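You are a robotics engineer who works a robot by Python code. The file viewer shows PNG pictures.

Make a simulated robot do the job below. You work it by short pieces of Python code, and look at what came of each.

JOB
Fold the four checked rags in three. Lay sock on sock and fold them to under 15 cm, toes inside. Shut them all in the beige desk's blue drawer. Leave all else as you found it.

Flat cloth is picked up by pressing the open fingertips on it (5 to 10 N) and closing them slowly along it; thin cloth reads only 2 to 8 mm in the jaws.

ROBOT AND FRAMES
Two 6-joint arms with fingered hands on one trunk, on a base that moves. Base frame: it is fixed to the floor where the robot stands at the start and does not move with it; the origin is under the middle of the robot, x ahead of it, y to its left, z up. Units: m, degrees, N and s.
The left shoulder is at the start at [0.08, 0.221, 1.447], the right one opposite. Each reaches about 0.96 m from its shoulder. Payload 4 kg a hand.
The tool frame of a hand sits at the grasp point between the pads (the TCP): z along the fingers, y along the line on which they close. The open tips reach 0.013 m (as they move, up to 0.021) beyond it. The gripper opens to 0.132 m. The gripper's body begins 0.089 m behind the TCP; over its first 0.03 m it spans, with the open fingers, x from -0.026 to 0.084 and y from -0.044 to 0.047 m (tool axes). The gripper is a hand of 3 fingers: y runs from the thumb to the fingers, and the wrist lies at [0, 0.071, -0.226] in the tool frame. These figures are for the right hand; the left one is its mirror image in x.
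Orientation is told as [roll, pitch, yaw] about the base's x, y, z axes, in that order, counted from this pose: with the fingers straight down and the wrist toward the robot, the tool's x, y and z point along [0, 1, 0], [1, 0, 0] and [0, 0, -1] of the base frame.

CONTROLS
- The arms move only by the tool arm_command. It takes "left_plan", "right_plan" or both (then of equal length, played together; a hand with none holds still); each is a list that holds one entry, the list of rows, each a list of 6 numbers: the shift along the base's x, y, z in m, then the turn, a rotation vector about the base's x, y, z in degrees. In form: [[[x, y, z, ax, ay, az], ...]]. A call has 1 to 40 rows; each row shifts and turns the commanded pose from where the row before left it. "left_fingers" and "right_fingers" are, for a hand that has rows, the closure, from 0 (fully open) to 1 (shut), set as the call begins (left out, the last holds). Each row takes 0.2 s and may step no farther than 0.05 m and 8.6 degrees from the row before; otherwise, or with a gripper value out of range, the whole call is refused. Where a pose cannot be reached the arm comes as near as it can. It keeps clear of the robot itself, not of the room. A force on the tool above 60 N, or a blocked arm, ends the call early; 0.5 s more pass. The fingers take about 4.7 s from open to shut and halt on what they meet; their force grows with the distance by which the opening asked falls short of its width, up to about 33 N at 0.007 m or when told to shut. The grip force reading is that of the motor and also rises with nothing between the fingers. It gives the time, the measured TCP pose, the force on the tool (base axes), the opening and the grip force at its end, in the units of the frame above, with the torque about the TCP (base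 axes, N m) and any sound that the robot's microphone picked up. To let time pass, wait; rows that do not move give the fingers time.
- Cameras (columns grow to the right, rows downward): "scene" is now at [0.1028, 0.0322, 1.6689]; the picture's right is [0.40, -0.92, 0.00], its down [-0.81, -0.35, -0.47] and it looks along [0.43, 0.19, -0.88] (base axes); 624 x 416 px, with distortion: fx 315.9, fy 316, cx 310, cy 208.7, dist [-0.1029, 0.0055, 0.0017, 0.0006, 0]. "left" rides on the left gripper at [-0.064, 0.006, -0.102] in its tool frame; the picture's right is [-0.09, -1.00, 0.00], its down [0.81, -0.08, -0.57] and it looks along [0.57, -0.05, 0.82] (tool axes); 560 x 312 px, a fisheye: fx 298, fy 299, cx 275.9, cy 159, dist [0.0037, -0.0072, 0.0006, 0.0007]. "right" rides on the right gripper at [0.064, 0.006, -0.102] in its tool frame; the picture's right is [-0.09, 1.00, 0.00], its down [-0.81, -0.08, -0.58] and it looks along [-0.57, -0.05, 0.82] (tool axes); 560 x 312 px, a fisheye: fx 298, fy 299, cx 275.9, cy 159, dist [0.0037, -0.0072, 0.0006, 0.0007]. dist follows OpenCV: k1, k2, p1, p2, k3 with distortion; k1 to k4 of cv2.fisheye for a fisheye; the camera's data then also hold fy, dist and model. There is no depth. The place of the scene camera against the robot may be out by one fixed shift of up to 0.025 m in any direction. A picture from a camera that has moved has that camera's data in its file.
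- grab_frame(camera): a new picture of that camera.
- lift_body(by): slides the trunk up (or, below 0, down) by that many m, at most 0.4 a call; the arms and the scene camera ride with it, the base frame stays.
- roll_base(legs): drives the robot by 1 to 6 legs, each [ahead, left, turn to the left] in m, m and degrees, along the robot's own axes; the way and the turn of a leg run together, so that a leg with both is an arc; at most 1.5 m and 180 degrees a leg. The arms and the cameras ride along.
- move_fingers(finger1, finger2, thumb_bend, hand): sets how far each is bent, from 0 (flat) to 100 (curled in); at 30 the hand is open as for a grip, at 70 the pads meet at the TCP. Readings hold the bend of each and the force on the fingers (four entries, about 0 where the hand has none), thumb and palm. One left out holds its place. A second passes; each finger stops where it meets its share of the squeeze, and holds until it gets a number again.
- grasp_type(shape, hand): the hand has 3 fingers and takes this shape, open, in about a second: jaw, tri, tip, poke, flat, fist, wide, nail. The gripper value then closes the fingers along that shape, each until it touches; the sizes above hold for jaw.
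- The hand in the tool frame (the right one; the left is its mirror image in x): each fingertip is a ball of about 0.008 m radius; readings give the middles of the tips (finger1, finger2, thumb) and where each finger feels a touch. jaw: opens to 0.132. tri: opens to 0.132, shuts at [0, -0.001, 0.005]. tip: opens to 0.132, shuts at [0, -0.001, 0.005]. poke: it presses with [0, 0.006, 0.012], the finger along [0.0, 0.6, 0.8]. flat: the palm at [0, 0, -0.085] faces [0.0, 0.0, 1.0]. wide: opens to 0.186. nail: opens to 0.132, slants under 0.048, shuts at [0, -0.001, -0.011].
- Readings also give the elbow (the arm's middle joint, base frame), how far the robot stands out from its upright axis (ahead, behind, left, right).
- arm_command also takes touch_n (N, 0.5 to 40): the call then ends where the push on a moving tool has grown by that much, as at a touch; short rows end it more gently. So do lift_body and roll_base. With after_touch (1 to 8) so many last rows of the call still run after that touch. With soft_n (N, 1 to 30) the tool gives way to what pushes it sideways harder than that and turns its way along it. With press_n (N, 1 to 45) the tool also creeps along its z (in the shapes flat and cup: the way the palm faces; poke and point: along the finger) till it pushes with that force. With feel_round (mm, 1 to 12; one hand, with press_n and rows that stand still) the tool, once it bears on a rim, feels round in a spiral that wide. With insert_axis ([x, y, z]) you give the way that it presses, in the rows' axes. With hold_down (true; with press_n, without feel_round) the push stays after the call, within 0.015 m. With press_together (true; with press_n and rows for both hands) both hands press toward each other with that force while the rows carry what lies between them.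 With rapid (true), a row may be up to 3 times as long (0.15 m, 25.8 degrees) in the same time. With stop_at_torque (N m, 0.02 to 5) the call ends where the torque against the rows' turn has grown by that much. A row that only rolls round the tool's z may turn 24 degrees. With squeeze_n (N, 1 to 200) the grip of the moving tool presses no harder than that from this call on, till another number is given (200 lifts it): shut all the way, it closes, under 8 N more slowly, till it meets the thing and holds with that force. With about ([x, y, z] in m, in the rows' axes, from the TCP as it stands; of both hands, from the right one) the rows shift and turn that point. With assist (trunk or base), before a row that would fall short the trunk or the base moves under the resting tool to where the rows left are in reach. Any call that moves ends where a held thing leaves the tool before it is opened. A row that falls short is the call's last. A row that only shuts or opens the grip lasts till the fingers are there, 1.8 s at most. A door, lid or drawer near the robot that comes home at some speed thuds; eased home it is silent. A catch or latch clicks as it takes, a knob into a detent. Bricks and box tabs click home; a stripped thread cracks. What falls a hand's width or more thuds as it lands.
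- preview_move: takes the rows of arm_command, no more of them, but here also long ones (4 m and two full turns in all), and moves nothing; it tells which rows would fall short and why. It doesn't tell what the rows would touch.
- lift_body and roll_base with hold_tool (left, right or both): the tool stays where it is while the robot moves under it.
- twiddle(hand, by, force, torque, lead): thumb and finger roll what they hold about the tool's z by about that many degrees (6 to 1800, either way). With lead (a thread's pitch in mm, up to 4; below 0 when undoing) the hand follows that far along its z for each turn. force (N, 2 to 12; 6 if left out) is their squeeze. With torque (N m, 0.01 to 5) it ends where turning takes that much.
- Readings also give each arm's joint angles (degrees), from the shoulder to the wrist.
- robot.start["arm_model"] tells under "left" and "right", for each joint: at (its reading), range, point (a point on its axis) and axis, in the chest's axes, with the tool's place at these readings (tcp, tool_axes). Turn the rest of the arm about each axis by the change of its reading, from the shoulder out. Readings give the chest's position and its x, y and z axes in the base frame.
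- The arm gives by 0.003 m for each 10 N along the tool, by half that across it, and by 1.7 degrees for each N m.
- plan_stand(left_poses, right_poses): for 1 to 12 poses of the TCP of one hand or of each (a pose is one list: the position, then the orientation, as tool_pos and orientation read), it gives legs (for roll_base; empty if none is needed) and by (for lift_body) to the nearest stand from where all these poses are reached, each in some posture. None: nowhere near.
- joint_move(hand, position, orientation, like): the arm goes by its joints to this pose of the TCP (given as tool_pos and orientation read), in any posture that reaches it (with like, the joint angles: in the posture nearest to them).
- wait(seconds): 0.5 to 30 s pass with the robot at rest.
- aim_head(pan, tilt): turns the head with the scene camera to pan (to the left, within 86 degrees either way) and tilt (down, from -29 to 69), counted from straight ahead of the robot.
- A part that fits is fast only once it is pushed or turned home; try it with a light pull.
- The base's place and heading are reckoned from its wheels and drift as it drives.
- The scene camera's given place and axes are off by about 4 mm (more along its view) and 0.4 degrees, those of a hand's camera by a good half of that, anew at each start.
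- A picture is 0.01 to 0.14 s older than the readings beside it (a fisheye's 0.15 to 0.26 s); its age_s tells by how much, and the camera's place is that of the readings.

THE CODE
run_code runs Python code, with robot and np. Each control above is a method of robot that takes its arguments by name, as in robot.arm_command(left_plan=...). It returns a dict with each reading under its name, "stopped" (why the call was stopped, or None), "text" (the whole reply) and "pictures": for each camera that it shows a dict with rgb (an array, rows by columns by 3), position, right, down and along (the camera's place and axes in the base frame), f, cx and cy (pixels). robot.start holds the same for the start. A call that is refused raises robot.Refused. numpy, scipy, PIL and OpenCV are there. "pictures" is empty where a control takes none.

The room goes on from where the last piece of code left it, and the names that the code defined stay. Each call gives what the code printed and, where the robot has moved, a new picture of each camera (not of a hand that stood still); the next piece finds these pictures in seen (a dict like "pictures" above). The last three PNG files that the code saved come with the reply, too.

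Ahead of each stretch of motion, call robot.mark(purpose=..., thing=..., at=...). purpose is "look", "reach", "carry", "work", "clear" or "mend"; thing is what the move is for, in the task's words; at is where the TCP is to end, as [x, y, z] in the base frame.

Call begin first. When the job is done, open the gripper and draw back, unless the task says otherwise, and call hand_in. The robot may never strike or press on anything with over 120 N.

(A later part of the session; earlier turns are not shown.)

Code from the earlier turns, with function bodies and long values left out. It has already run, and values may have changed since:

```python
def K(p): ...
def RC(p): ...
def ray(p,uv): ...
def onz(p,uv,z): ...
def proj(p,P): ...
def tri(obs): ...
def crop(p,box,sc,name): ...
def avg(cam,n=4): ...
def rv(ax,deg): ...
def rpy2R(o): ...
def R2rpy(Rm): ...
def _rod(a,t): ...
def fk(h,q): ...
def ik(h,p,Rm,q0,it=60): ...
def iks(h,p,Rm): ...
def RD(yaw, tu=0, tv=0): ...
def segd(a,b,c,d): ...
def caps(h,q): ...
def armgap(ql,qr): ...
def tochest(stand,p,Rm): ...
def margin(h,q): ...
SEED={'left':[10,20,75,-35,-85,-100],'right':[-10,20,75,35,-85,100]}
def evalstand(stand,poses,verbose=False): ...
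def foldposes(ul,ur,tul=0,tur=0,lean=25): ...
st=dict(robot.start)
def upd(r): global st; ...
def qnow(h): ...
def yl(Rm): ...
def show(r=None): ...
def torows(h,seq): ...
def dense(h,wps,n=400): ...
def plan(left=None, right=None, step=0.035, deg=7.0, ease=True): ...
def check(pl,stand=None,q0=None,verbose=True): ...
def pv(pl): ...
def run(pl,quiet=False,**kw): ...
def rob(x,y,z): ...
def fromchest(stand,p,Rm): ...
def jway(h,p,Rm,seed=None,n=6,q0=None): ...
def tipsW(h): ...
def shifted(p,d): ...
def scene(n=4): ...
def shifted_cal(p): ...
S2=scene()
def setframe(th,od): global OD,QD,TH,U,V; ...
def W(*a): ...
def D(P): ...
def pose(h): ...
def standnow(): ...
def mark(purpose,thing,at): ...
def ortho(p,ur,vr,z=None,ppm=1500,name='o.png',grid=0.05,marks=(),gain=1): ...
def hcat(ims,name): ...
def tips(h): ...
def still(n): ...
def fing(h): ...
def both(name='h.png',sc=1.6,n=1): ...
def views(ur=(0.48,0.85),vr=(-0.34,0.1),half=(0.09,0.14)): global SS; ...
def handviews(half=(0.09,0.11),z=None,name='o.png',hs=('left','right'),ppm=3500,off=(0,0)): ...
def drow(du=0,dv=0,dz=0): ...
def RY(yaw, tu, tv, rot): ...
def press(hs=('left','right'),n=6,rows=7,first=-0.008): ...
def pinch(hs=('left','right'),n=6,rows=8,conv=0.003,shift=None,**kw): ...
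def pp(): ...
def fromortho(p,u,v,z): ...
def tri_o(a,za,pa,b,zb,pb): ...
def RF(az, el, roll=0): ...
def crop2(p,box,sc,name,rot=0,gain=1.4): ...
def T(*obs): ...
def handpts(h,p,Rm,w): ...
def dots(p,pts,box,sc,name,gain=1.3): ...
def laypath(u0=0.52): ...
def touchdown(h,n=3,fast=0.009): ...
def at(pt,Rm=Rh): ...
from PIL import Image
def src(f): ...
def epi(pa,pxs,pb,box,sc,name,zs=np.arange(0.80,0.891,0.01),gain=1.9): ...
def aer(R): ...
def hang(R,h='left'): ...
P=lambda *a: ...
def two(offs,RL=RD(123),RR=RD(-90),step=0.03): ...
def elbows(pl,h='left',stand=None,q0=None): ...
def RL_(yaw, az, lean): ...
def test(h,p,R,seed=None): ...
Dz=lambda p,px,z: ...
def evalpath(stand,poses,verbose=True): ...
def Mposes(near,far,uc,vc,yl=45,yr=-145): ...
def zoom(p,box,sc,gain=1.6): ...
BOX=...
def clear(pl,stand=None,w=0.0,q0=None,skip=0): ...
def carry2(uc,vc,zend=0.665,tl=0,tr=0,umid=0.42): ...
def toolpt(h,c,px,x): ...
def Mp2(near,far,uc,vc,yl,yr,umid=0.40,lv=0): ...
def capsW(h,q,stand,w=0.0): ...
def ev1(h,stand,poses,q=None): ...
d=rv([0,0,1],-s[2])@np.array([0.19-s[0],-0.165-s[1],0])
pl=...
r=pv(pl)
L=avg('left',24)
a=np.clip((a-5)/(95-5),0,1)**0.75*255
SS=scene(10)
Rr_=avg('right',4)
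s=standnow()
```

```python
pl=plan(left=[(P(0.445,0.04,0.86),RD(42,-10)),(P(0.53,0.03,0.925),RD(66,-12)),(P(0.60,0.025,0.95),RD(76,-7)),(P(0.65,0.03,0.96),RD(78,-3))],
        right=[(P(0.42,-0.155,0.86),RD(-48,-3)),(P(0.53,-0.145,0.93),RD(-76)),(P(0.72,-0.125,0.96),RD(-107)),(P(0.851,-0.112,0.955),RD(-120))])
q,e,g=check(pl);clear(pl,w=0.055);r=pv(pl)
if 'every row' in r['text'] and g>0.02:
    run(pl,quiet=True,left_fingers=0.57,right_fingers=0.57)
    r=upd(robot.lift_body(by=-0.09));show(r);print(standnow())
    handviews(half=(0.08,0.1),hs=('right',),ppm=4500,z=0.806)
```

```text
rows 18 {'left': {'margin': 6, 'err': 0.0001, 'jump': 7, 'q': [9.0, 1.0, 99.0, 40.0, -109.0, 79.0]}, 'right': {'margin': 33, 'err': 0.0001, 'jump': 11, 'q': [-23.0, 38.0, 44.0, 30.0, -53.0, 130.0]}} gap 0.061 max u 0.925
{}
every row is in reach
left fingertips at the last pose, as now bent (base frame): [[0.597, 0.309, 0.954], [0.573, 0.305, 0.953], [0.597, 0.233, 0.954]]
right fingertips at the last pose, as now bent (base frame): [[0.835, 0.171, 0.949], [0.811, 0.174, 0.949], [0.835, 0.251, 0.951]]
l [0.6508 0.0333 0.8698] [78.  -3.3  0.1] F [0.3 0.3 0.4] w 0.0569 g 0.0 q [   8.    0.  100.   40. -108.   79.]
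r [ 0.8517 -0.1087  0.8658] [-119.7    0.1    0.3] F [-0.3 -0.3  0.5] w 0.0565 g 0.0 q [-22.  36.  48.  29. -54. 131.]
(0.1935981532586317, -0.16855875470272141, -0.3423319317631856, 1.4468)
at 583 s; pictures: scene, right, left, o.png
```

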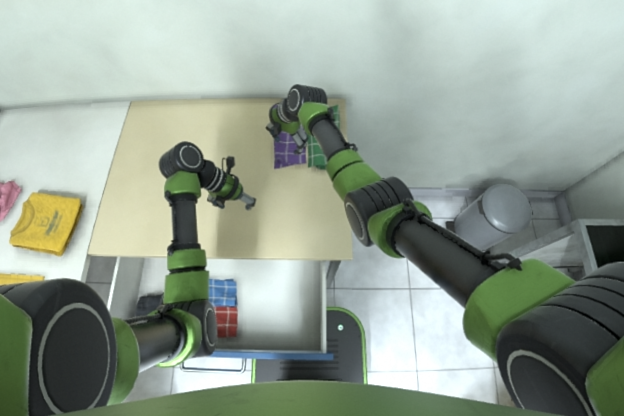

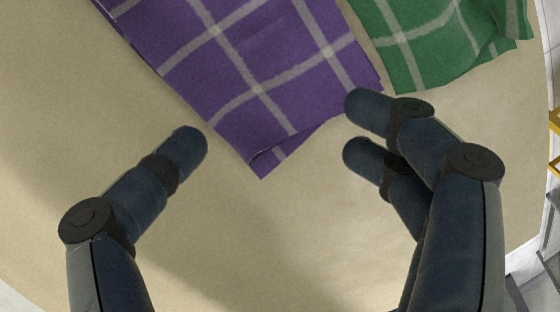

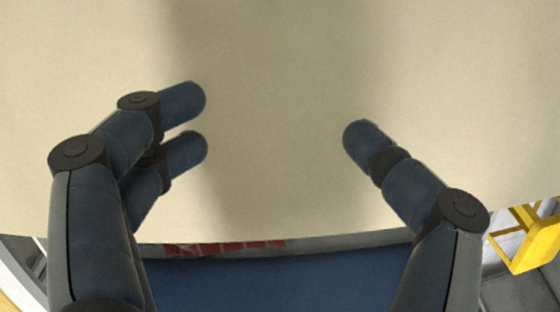

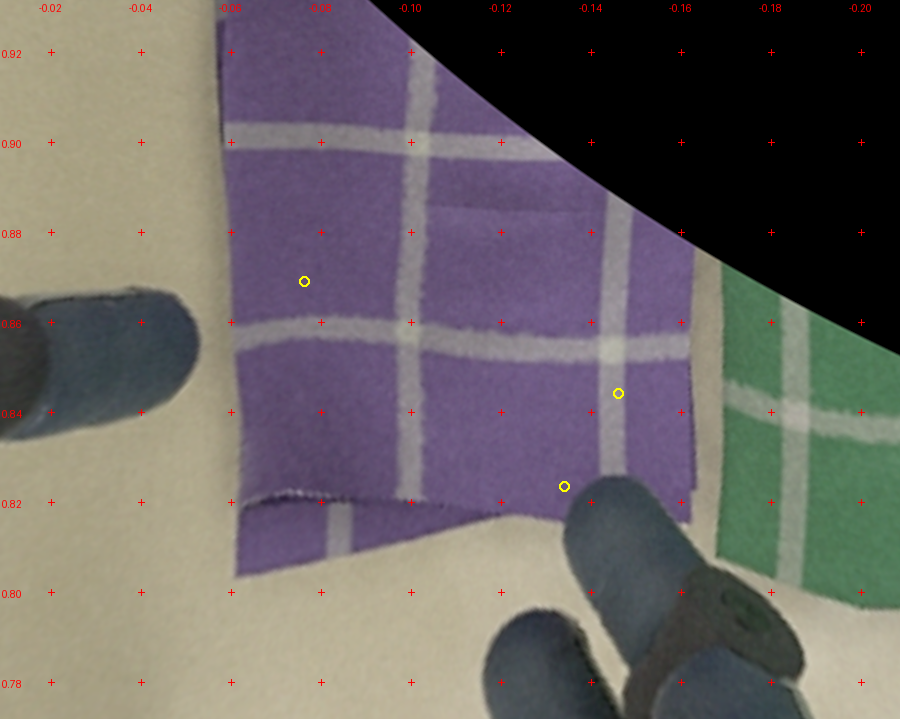

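```python
pl=plan(right=[(P(0.858,-0.110,0.832),RD(-120))],step=0.02)
pt=plan(right=[(P(0.858,-0.110,0.812),RD(-120))],step=0.02);check(pt);r=pv(pt)
if 'every row' in r['text']:
    run(pl,quiet=True)
    press(hs=('right',),n=9)
    pinch(hs=('right',),n=9,rows=9,squeeze_n=11)
    Rr_=avg('right',2);Image.fromarray(zoom(Rr_,(60,0,500,312),2.4)).save('h.png')
    print(st['right_fingertips'])
```

```text
rows 4 {'right': {'margin': 10, 'err': 0.0004, 'jump': 14, 'q': [-22.0, 50.0, 12.0, 42.0, -36.0, 112.0]}} gap 0.129 max u 0.932
every row is in reach
right fingertips at the last pose, as now bent (base frame): [[0.842, 0.175, 0.806], [0.818, 0.178, 0.806], [0.841, 0.249, 0.808]]
l [0.6501 0.0338 0.8691] [78.  -3.3  0.1] F [0.1 0.2 0.4] w 0.0569 g 0.1 q [   8.    0.  100.   40. -108.   79.]
r [ 0.8587 -0.1099  0.8162] [-120.2    0.4    0. ] F [-1.4 -1.1  8.3] w 0.0575 g 0.0 q [-22.  48.  17.  40. -39. 116.]
l [0.6501 0.034  0.8692] [78.  -3.3  0.1] F [0.3 0.3 0.3] w 0.0569 g 0.0 q [   8.    0.  100.   40. -108.   79.]
r [ 0.8603 -0.1095  0.8166] [-120.2    0.2   -0.2] F [-0.7 -0.2  8.9] w 0.0017 g 10.3 q [-22.  49.  14.  41. -38. 114.]
[[0.0116, 0.0093, 0.0063], [-0.0123, 0.0089, 0.0043], [0.0008, -0.0102, 0.0044]]
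at 592 s; pictures: scene, right, h.png
```

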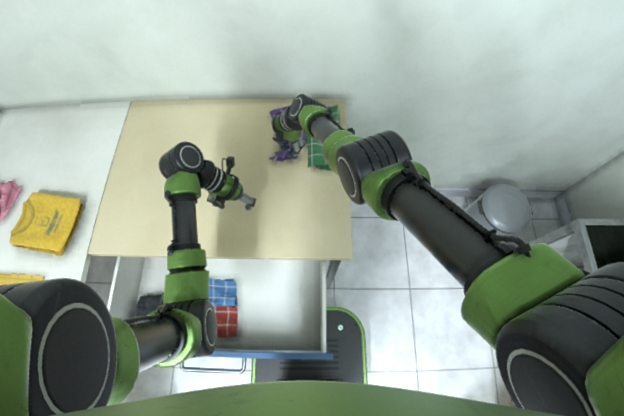

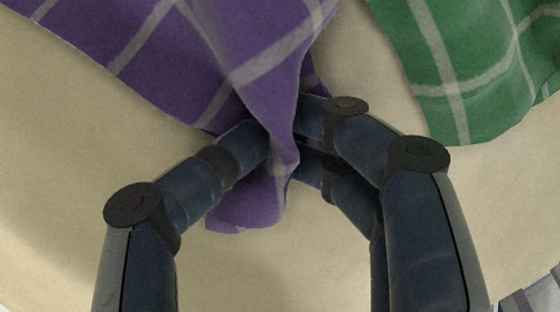

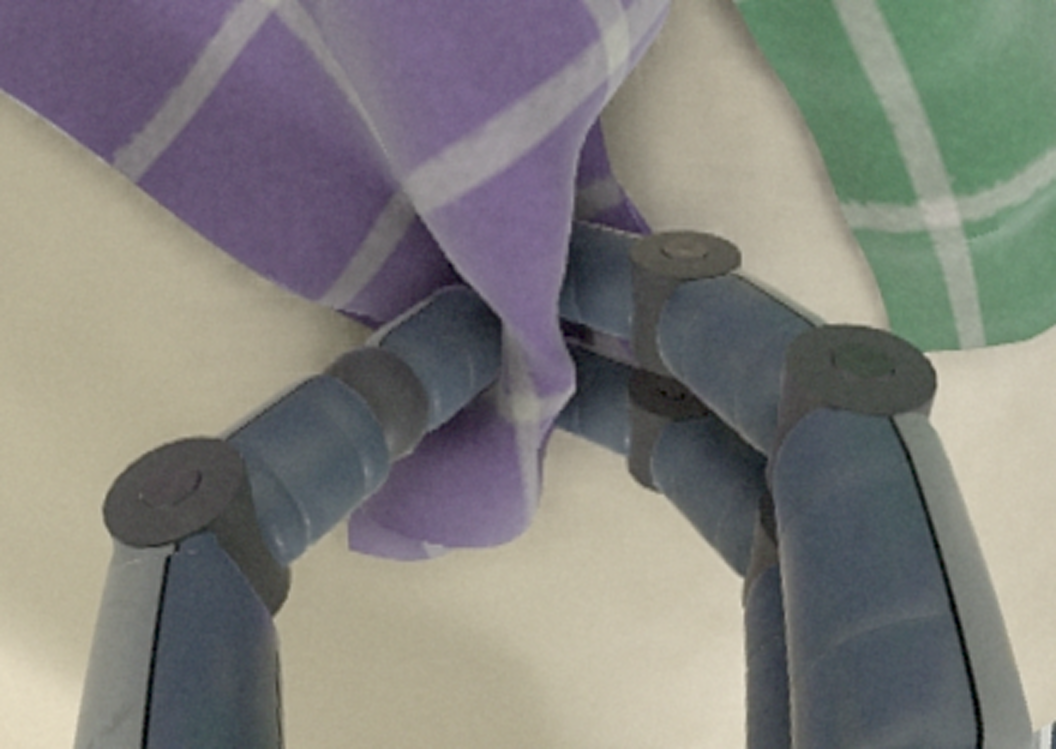

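```python
print(evalpath(standnow(),Mp2((0.56,-0.125),(0.715,-0.108),0.43,-0.065,64,-120,0.425),True))
mark('carry','purple rag',(0.56,-0.125,0.824))
pl=plan(right=[(P(0.843,-0.109,0.825),None),(P(0.70,-0.110,0.826),None),(P(0.60,-0.120,0.825),None),(P(0.56,-0.125,0.824),None)],
        left=[(P(0.655,0.035,0.87),RD(78,-3)),(P(0.69,0.03,0.872),RD(75,-2)),(P(0.715,-0.035,0.872),RD(69)),(P(0.718,-0.105,0.865),RD(64))],step=0.028)
q,e,g=check(pl);r=pv(pl)
if 'every row' in r['text'] and g>0.025:
    run(pl)
    SS=scene();ortho(SS,(0.48,0.85),(-0.3,0.05),z=0.803,ppm=2000,name='s.png')
    handviews(half=(0.09,0.1),hs=('left',),ppm=4500,z=0.806)
```

```text
l m 17 q[-11, 17, 71, 39, -97, 77] el(0.22,0.19) | r m 18 q[-39, -8, 100, 16, -55, 154] el(0.07,-0.23) gap 0.049
    l m 15 q[-8, 4, 97, 41, -99, 96] el(0.14,0.21) | r m 32 q[-39, -12, 114, 25, -70, 140] el(0.04,-0.25) gap 0.049
    l m 26 q[-1, -22, 120, 36, -79, 116] el(-0.03,0.22) | r m 28 q[-39, -16, 115, 38, -87, 109] el(0.03,-0.26) gap 0.049
    l m 23 q[1, -43, 120, 30, -47, 130] el(-0.15,0.22) | r m 20 q[-45, -14, 104, 40, -94, 85] el(0.04,-0.26) gap 0.049
    l m 27 q[0, -38, 104, 35, -36, 124] el(-0.12,0.22) | r m 28 q[-44, -10, 87, 39, -86, 74] el(0.06,-0.24) gap 0.049
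    l m 37 q[0, -28, 79, 54, -25, 103] el(-0.06,0.22) | r m 43 q[-44, -1, 57, 42, -71, 60] el(0.10,-0.20) gap 0.049
(16, np.float64(0.217), np.float64(0.049))
rows 13 {'left': {'margin': 6, 'err': 0.0001, 'jump': 3, 'q': [-11.0, 16.0, 79.0, 40.0, -103.0, 82.0]}, 'right': {'margin': 18, 'err': 0.0001, 'jump': 18, 'q': [-39.0, -8.0, 101.0, 17.0, -56.0, 154.0]}} gap 0.050 max u 0.924
every row is in reach
left fingertips at the last pose, as now bent (base frame): [[0.719, 0.202, 0.859], [0.695, 0.203, 0.859], [0.702, 0.128, 0.86]]
right fingertips at the last pose, as now bent (base frame): [[0.572, 0.077, 0.815], [0.548, 0.081, 0.817], [0.563, 0.098, 0.818]]
l [ 0.7178 -0.1058  0.8646] [64.   0.4 -0.2] F [ 0.2  0.5 -0.1] w 0.0569 g 0.0 q [ -11.   16.   79.   40. -104.   82.]
r [ 0.5566 -0.126   0.8218] [-120.2    0.3   -0.3] F [ 0.6 -0.   0.4] w 0.0013 g 11.1 q [-39.  -9. 101.  17. -56. 154.]
at 595 s; pictures: scene, right, left, s.png, o.png
```

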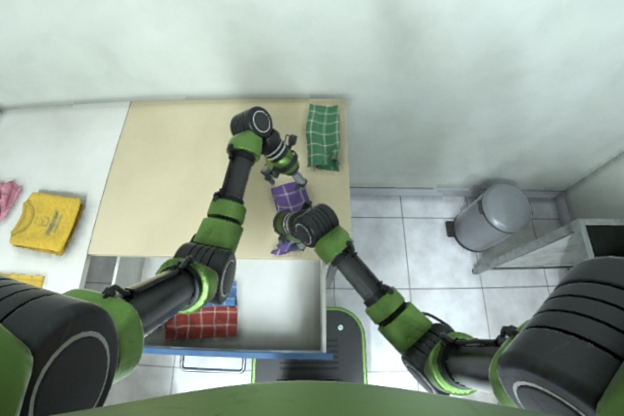

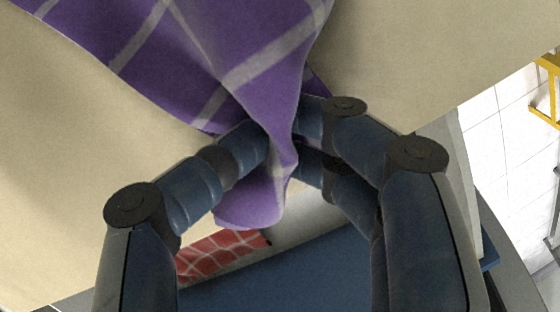

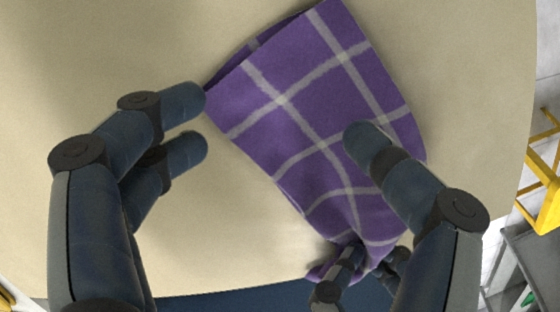

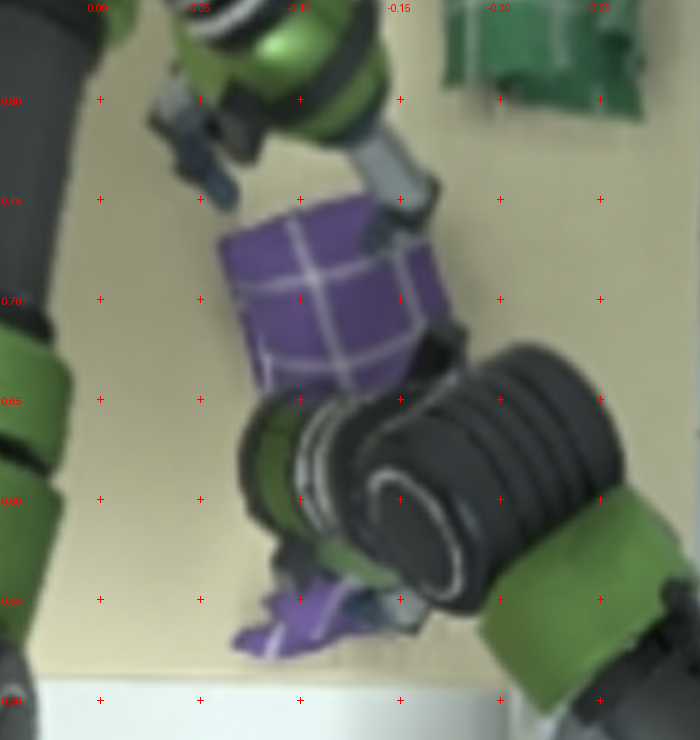

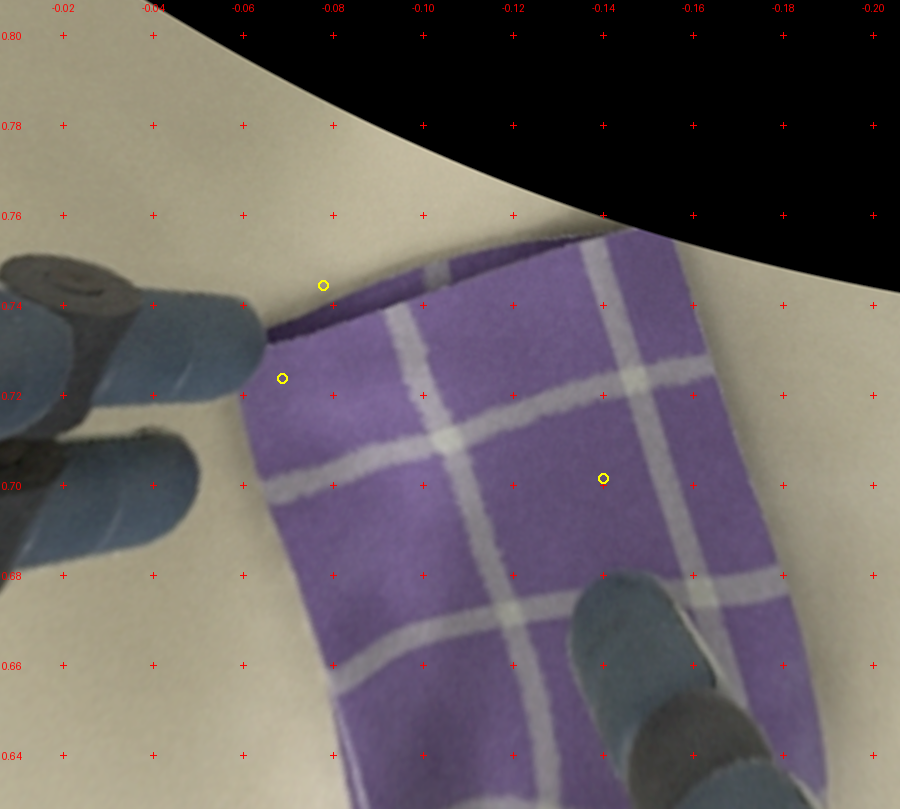

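```python
print(evalpath(standnow(),Mp2((0.5566,-0.126),(0.703,-0.118),0.432,-0.065,68,-120,0.425,0),True))
mark('reach','purple rag',(0.703,-0.118,0.816))
pl=plan(left=[(P(0.708,-0.114,0.848),RD(67)),(P(0.703,-0.118,0.832),RD(68))],step=0.018)
q,e,g=check(pl);r=pv(pl)
if g>0.02 and 'every row' in r['text']:
    run(pl,quiet=True)
    press(hs=('left',),n=9)
    pinch(hs=('left',),n=9,rows=9,squeeze_n=11)
    L=avg('left',2);Image.fromarray(zoom(L,(60,0,500,312),2.4)).save('h.png')
    print(st['left_fingertips'])
```

```text
l m 20 q[-12, 14, 74, 40, -95, 82] el(0.20,0.19) | r m 17 q[-39, -9, 101, 16, -55, 154] el(0.06,-0.23) gap 0.038
    l m 19 q[-9, 2, 100, 40, -96, 101] el(0.13,0.21) | r m 32 q[-39, -13, 114, 25, -70, 140] el(0.04,-0.25) gap 0.038
    l m 26 q[-3, -23, 121, 33, -74, 123] el(-0.03,0.23) | r m 27 q[-39, -15, 115, 38, -88, 108] el(0.03,-0.26) gap 0.038
    l m 22 q[-6, -43, 121, 21, -41, 148] el(-0.15,0.25) | r m 18 q[-45, -13, 103, 40, -96, 83] el(0.05,-0.25) gap 0.038
    l m 26 q[-7, -38, 104, 23, -29, 146] el(-0.12,0.25) | r m 27 q[-45, -9, 85, 39, -88, 72] el(0.07,-0.23) gap 0.038
    l m 37 q[-7, -28, 79, 44, -17, 123] el(-0.06,0.24) | r m 42 q[-44, 1, 56, 41, -72, 59] el(0.11,-0.19) gap 0.038
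(18, np.float64(0.227), np.float64(0.038))
rows 4 {'left': {'margin': 13, 'err': 0.0001, 'jump': 3, 'q': [-12.0, 14.0, 77.0, 40.0, -96.0, 83.0]}} gap 0.040 max u 0.798
every row is in reach
left fingertips at the last pose, as now bent (base frame): [[0.708, 0.186, 0.827], [0.684, 0.186, 0.827], [0.695, 0.111, 0.828]]
l [ 0.7038 -0.1178  0.8162] [67.9 -0.4 -0.3] F [-1.1  1.5  8.6] w 0.0569 g 0.1 q [-12.  14.  74.  39. -94.  81.]
r [ 0.5563 -0.126   0.8218] [-120.2    0.3   -0.3] F [ 0.5 -0.2  0.7] w 0.0013 g 11.2 q [-39.  -9. 101.  17. -56. 154.]
l [ 0.7046 -0.1185  0.8162] [67.9 -0.4  0.2] F [-0.1  1.3  8.3] w 0.0027 g 11.6 q [-12.  14.  74.  40. -94.  81.]
r [ 0.5566 -0.126   0.8219] [-120.1    0.3   -0.3] F [1.4 0.1 0.7] w 0.0013 g 10.9 q [-39.  -9. 101.  17. -56. 154.]
[[-0.0125, 0.009, 0.0053], [0.0127, 0.0109, 0.0055], [0.0001, -0.0094, 0.0039]]
at 603 s; pictures: scene, left, h.png
```

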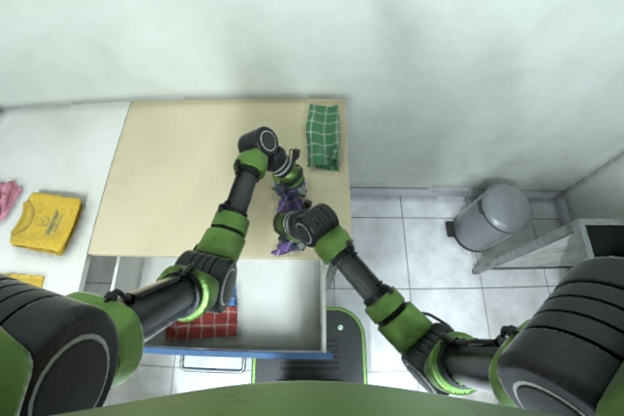

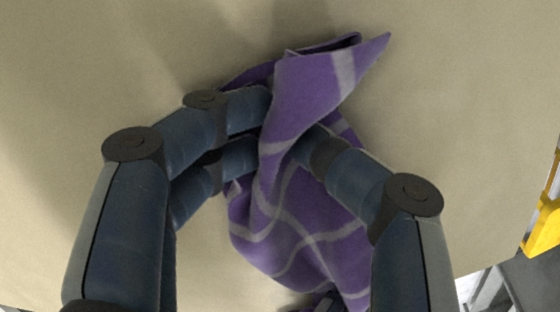

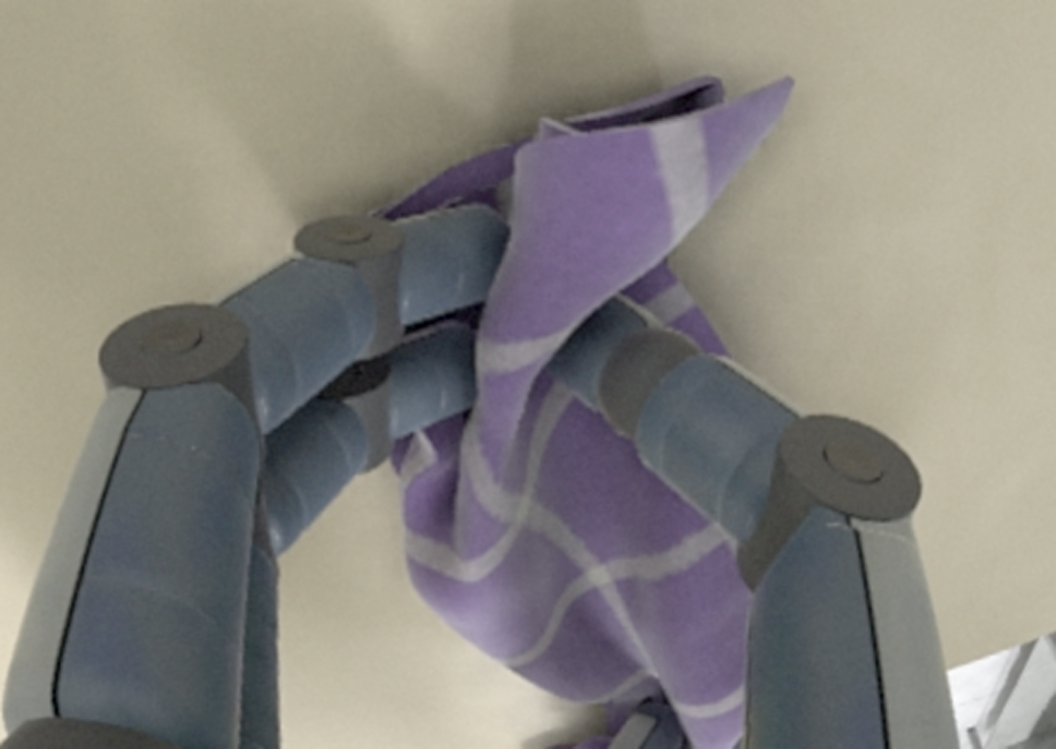

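```python
BOX['desk']=((0.514,-0.297,0.775),(1.1,0.487,0.80));BOX['rwall']=((0.26,-0.23,0.58),(0.7,-0.212,0.75));BOX['panel']=((0.245,-0.25,0.58),(0.267,0.45,0.77))
pl=carry2(0.424,-0.069,zend=0.645,tr=-4,umid=0.415);q,e,g=check(pl);clear(pl,skip=5);r=pv(pl)
pe={h:[(pl[h][-1][0]*[1,1,0]+[0,-0.003 if h=='right' else 0.003,0.626],pl[h][-1][1])] for h in pl}
c=clear(pe,q0=q,w=0.06)
if 'every row' in r['text'] and min(v[0] for v in c.values())>0.008:
    mark('carry','purple rag',(0.424,0.005,0.627))
    r=run(pl)
    if not r['stopped']:
        press(n=5,rows=7,first=-0.009)
    SS=scene();ortho(SS,(0.22,0.54),(-0.27,0.2),z=0.615,ppm=2500,name='s.png',gain=1.3,grid=0.02)
    L=avg('left',2);Rr_=avg('right',2)
    hcat([zoom(L,(0,0,560,312),1.6),zoom(Rr_,(0,0,560,312),1.6)],'h.png')
```

```text
rows 23 {'left': {'margin': 17, 'err': 0.0002, 'jump': 9, 'q': [-11.0, -31.0, 84.0, 33.0, -16.0, 137.0]}, 'right': {'margin': 18, 'err': 0.0002, 'jump': 8, 'q': [-47.0, -5.0, 66.0, 39.0, -72.0, 63.0]}} gap 0.035 max u 0.787
{('l', 'desk'): (0.042, 19, 8), ('r', 'desk'): (0.026, 22, 2), ('r', 'rwall'): (0.023, 20, 7)}
every row is in reach
left fingertips at the last pose, as now bent (base frame): [[0.381, 0.175, 0.636], [0.377, 0.151, 0.635], [0.398, 0.162, 0.637]]
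right fingertips at the last pose, as now bent (base frame): [[0.456, 0.034, 0.641], [0.451, 0.01, 0.64], [0.435, 0.026, 0.64]]
{('l', 'desk'): (0.049, 0, 3), ('r', 'desk'): (0.011, 0, 2), ('r', 'rwall'): (0.013, 0, 7)}
l [0.4225 0.0058 0.641 ] [155.1  -0.   -0.5] F [ 0.1 -1.2  0.1] w 0.0023 g 10.2 q [-11. -31.  83.  32. -16. 139.]
r [ 0.4235 -0.1433  0.6454] [-33.2  -3.8   0.2] F [0.1 1.4 0.5] w 0.0011 g 10.9 q [-47.  -5.  67.  39. -72.  63.]
l [0.4223 0.0059 0.6275] [155.1  -0.   -0.5] F [-0.2 -1.1  3.2] w 0.0023 g 11.0 q [-11. -29.  80.  36. -14. 134.]
r [ 0.4241 -0.1436  0.6303] [-33.1  -3.9   0.1] F [-0.4  1.5  0.9] w 0.0011 g 10.9 q [-47.  -3.  62.  39. -70.  61.]
at 614 s; pictures: scene, right, left, s.png, h.png
```

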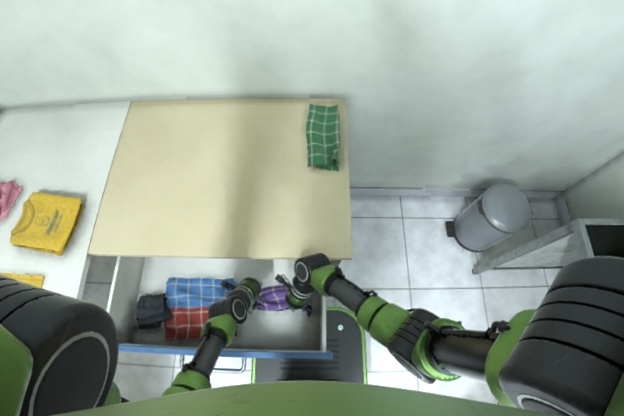

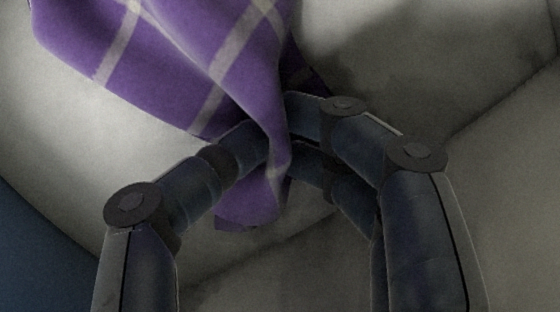

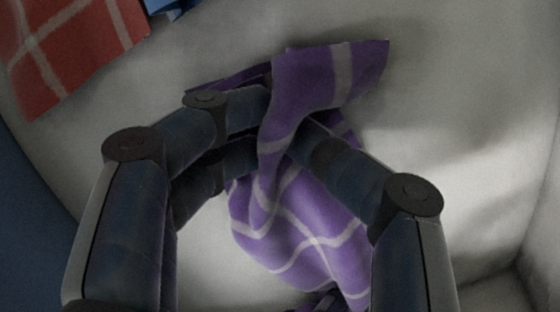

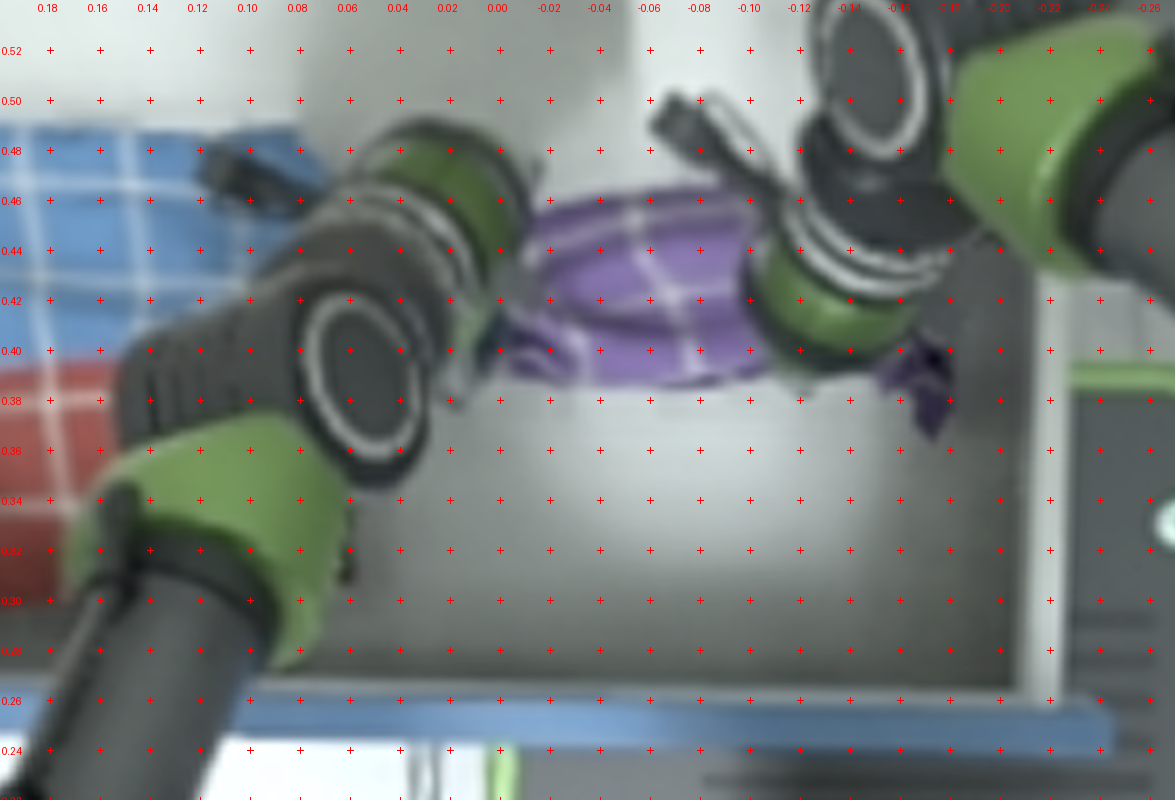

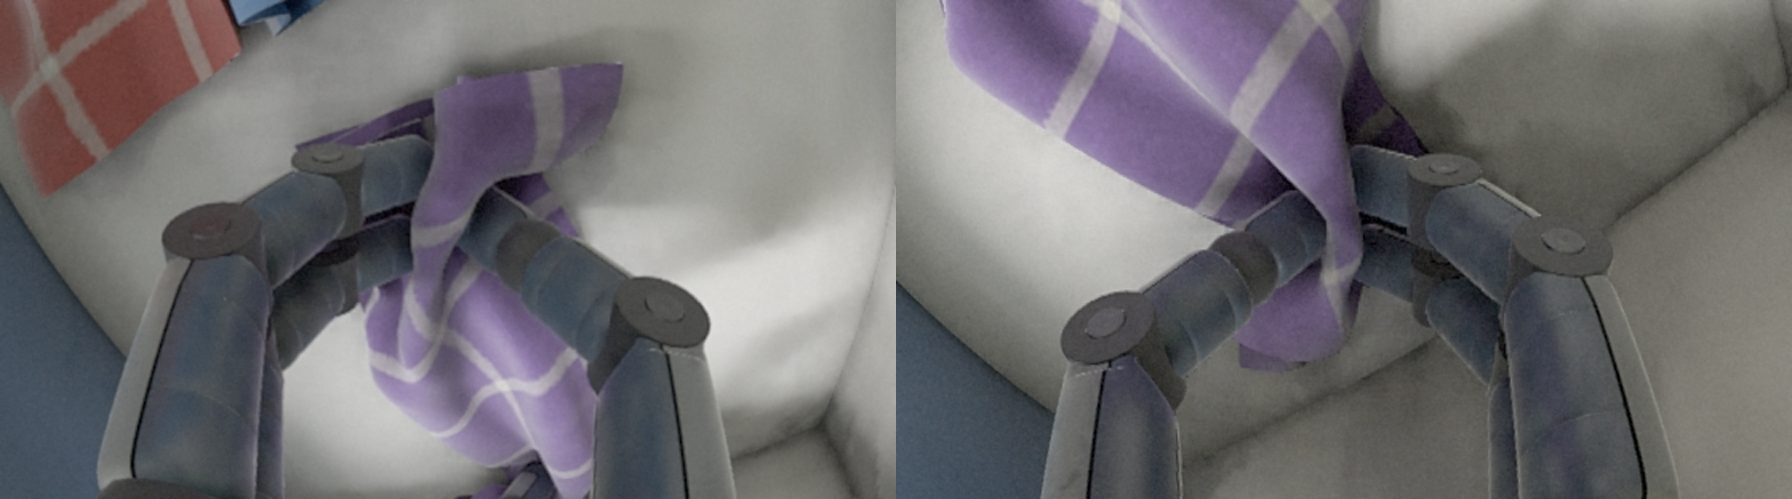

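```python
mark('work','purple rag',(0.424,0.018,0.627))
lp=[drow(0,0.0003,0)]+[drow(0.0002,0.0013,0)]*9+[drow()]*2;rp=[drow(0,0,-0.002)]+[drow(0,-0.00045,0)]*9+[drow()]*2
r=robot.preview_move(left_plan=[lp],right_plan=[rp]);print(r['text'][:60])
if 'every row' in r['text']:
    r=upd(robot.arm_command(left_plan=[lp],right_plan=[rp],left_fingers=0.54,right_fingers=0.54,press_n=3));show(r)
    L=avg('left',2);Rr_=avg('right',2)
    hcat([zoom(L,(0,0,560,312),1.6),zoom(Rr_,(0,0,560,312),1.6)],'h.png')
```

```text
every row is in reach
left fingertips at the last pose, as n
l [0.4247 0.0185 0.6268] [155.2   0.   -0.1] F [ 0.3 -0.2  3.4] w 0.0613 g 0.1 q [ -2. -29.  79.  50. -19. 114.]
r [ 0.4244 -0.1474  0.6281] [-33.1  -3.6  -0. ] F [-0.8  0.7  3.7] w 0.0605 g 0.1 q [-46.  -3.  61.  39. -70.  60.]
at 617 s; pictures: scene, right, left, h.png
```

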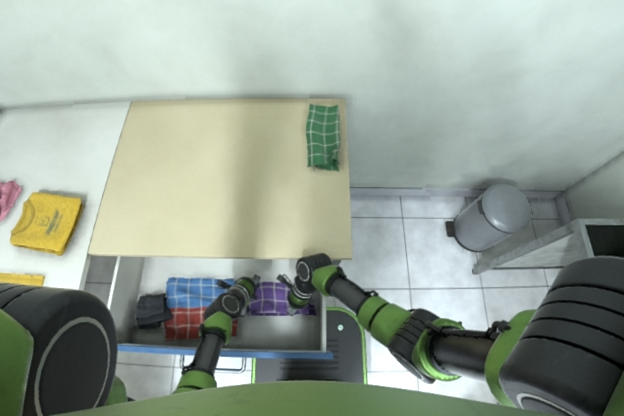

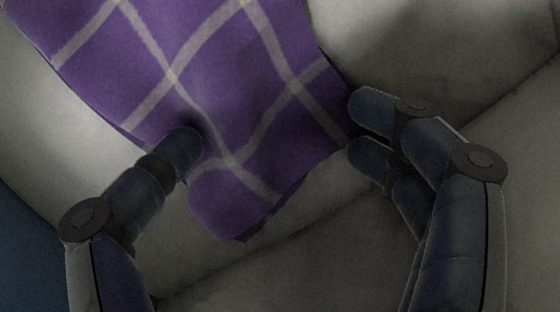

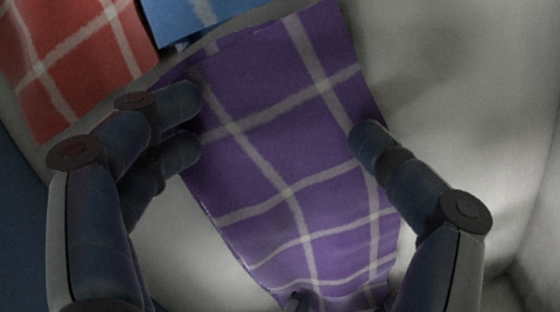

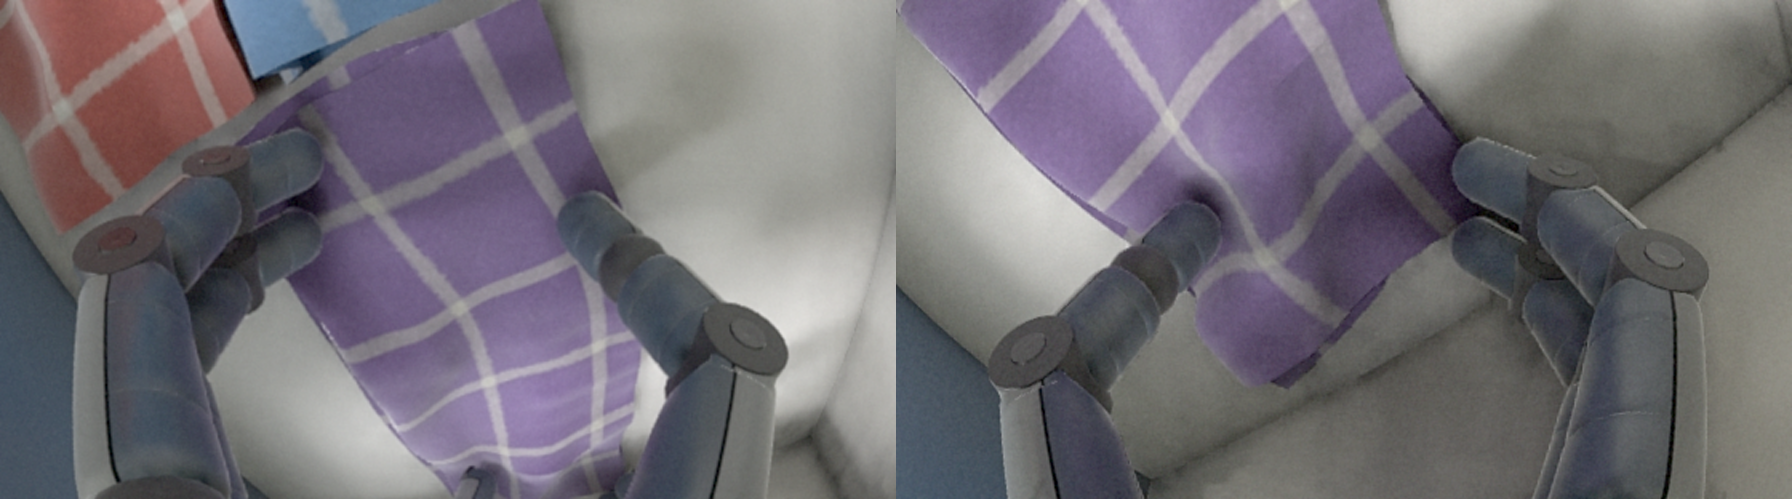

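```python
mark('clear','purple rag',(0.42,0.015,0.69))
a=pose('left')[0];b=pose('right')[0]
pl=plan(left=[(a+[0,0,0.018],None),(a+[-0.003,-0.003,0.06],None)],right=[(b+[-0.001,0.001,0.018],None),(b+[-0.004,0.003,0.06],None)],step=0.018)
r=pv(pl)
if 'every row' in r['text']:
    run(pl)
    L=avg('left',4);Rr_=avg('right',4)
    hcat([zoom(L,(60,0,520,312),2.0,1.9),zoom(Rr_,(20,0,480,312),2.0,1.9)],'h.png')
    hcat([ortho(c,(0.35,0.51),(-0.22,-0.05),z=0.615,ppm=4500,name=None,grid=0.02,gain=1.8) for c in (L,Rr_)],'o.png')
```

```text
every row is in reach
left fingertips at the last pose, as now bent (base frame): [[0.347, 0.185, 0.68], [0.345, 0.161, 0.68], [0.424, 0.168, 0.681]]
right fingertips at the last pose, as now bent (base frame): [[0.482, 0.026, 0.685], [0.477, 0.002, 0.684], [0.404, 0.03, 0.681]]
l [0.4209 0.0154 0.6848] [155.1  -0.   -0.1] F [ 0.   0.3 -0.5] w 0.0609 g 0.0 q [ -4. -36.  94.  33. -24. 133.]
r [ 0.4209 -0.1441  0.6868] [-33.1  -3.9   0.1] F [-0.3  0.  -0.1] w 0.0609 g 0.0 q [-47.  -9.  79.  37. -78.  68.]
at 619 s; pictures: scene, right, left, h.png, o.png
```

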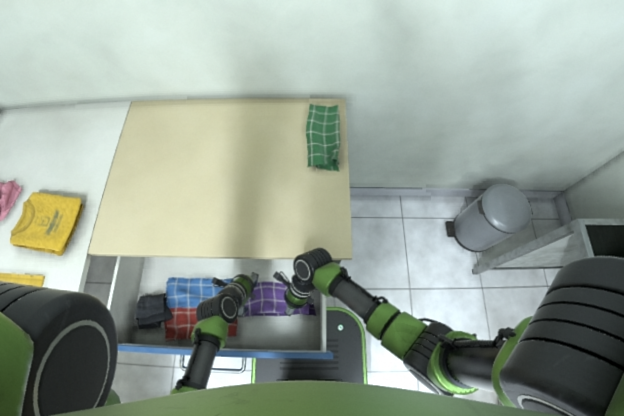

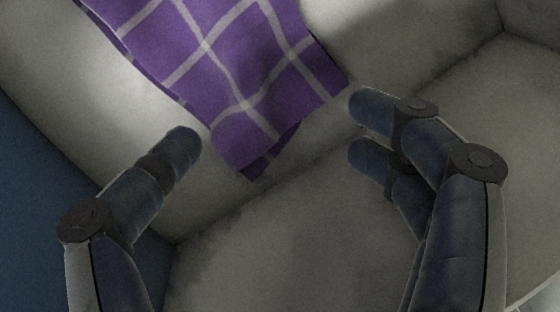

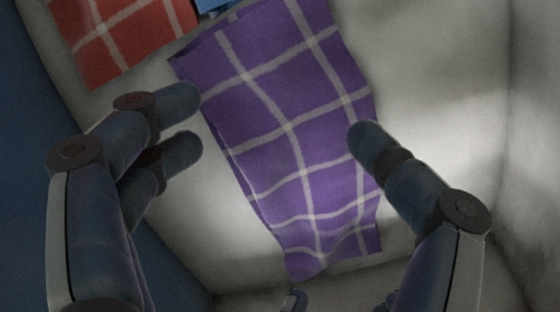

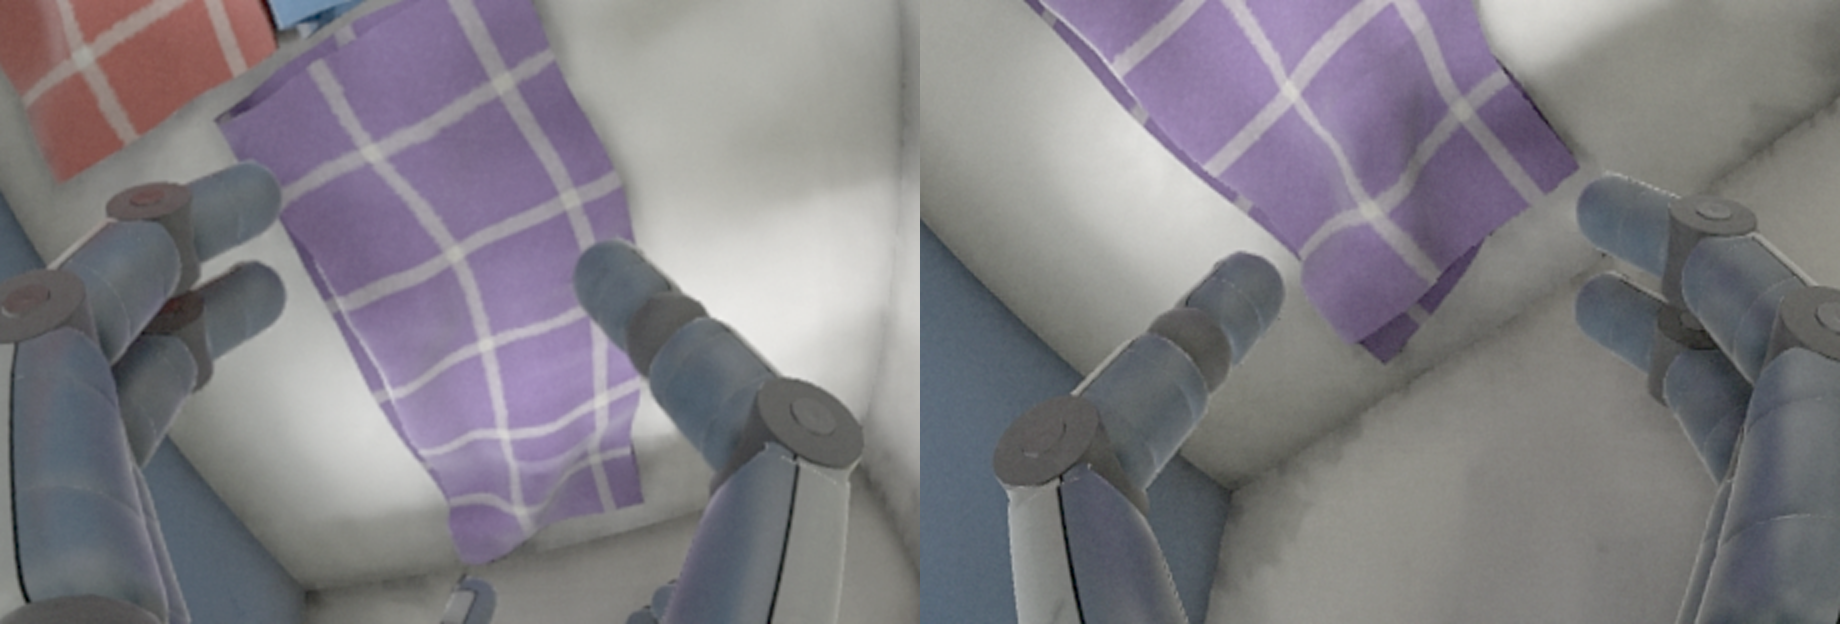

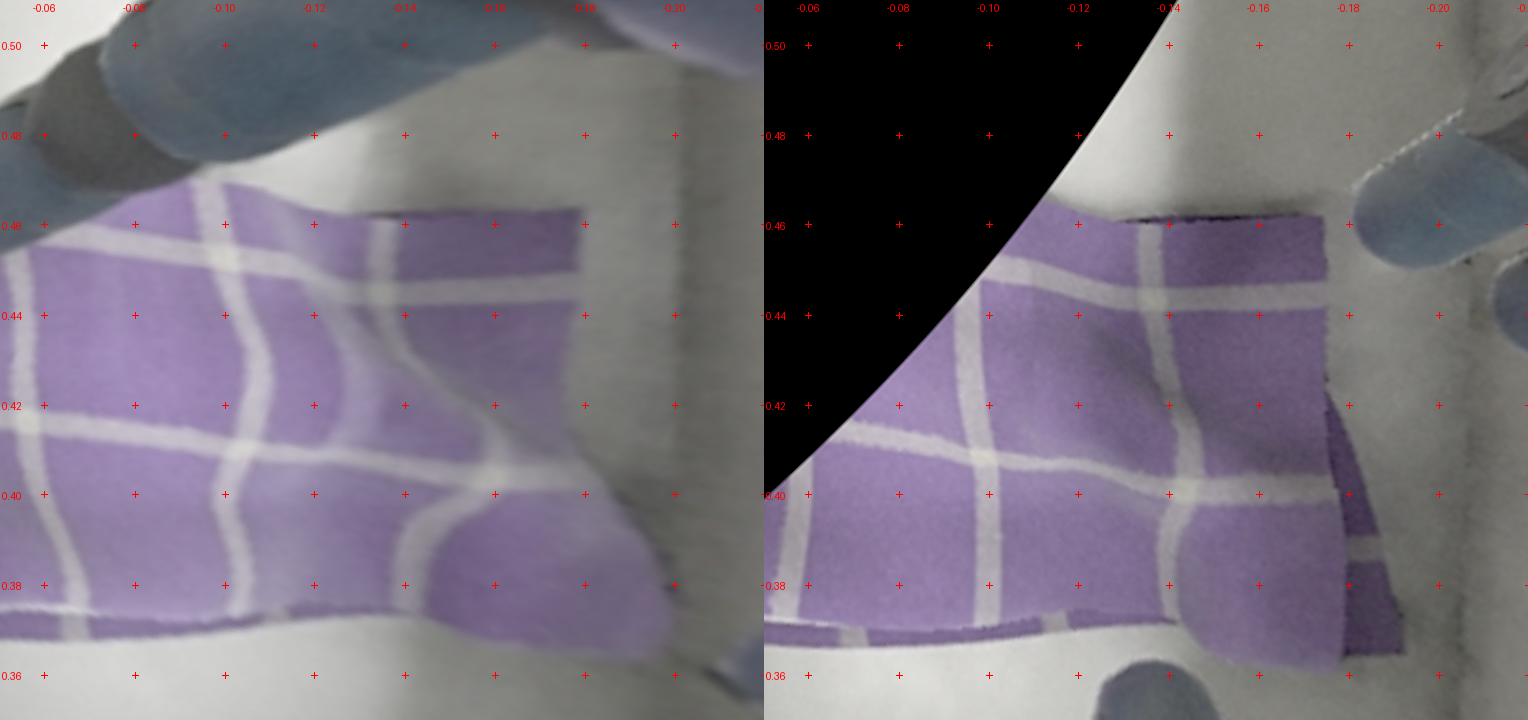

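```python
mark('work','purple rag',(0.422,-0.149,0.627))
Rl=pose('left')[1];Rr=pose('right')[1]
pl=plan(left=[(P(0.421,0.015,0.672),None),(P(0.421,0.014,0.655),None),(P(0.421,0.014,0.632),None)],
        right=[(P(0.408,-0.144,0.678),None),(P(0.402,-0.145,0.66),None),(P(0.399,-0.149,0.633),None)],step=0.0065)
check(pl);clear(pl,w=0.03);r=pv(pl)
if 'every row' in r['text']:
    run(pl,quiet=True,right_fingers=0.83)
    rr=[drow()]*4+[drow(0.002,0,0)]+[drow(0.005,0,0)]*4+[drow(0.002,0,0)]+[drow()]
    r=robot.preview_move(left_plan=[rr],right_plan=[rr]);print(r['text'][:60])
    if 'every row' in r['text']:
        r=upd(robot.arm_command(left_plan=[rr],right_plan=[rr],press_n=5));show(r)
    L=avg('left',3);Rr_=avg('right',3)
    hcat([zoom(L,(0,0,560,312),1.6),zoom(Rr_,(0,0,560,312),1.6)],'h.png')
```

```text
rows 11 {'left': {'margin': 31, 'err': 0.0002, 'jump': 2, 'q': [-5.0, -30.0, 81.0, 46.0, -18.0, 120.0]}, 'right': {'margin': 37, 'err': 0.0002, 'jump': 2, 'q': [-50.0, -7.0, 66.0, 40.0, -69.0, 63.0]}} gap 0.042 max u 0.519
{('l', 'desk'): (0.047, 0, 3), ('r', 'desk'): (0.034, 10, 2), ('r', 'rwall'): (0.014, 10, 7)}
every row is in reach
left fingertips at the last pose, as now bent (base frame): [[0.347, 0.184, 0.627], [0.345, 0.16, 0.628], [0.425, 0.167, 0.629]]
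right fingertips at the last pose, as now bent (base frame): [[0.463, 0.013, 0.631], [0.458, -0.01, 0.63], [0.385, 0.017, 0.627]]
every row is in reach
left fingertips at the last pose, as n
l [0.445  0.0145 0.6266] [155.2   0.3  -0.1] F [-2.2  0.   6.8] w 0.0607 g 0.0 q [ -4. -26.  78.  44. -19. 121.]
r [ 0.4232 -0.1495  0.6276] [-33.1  -3.8   0.1] F [-1.4 -0.3  3.8] w 0.0233 g 0.0 q [-46.  -4.  61.  39. -70.  60.]
at 625 s; pictures: scene, right, left, h.png
```

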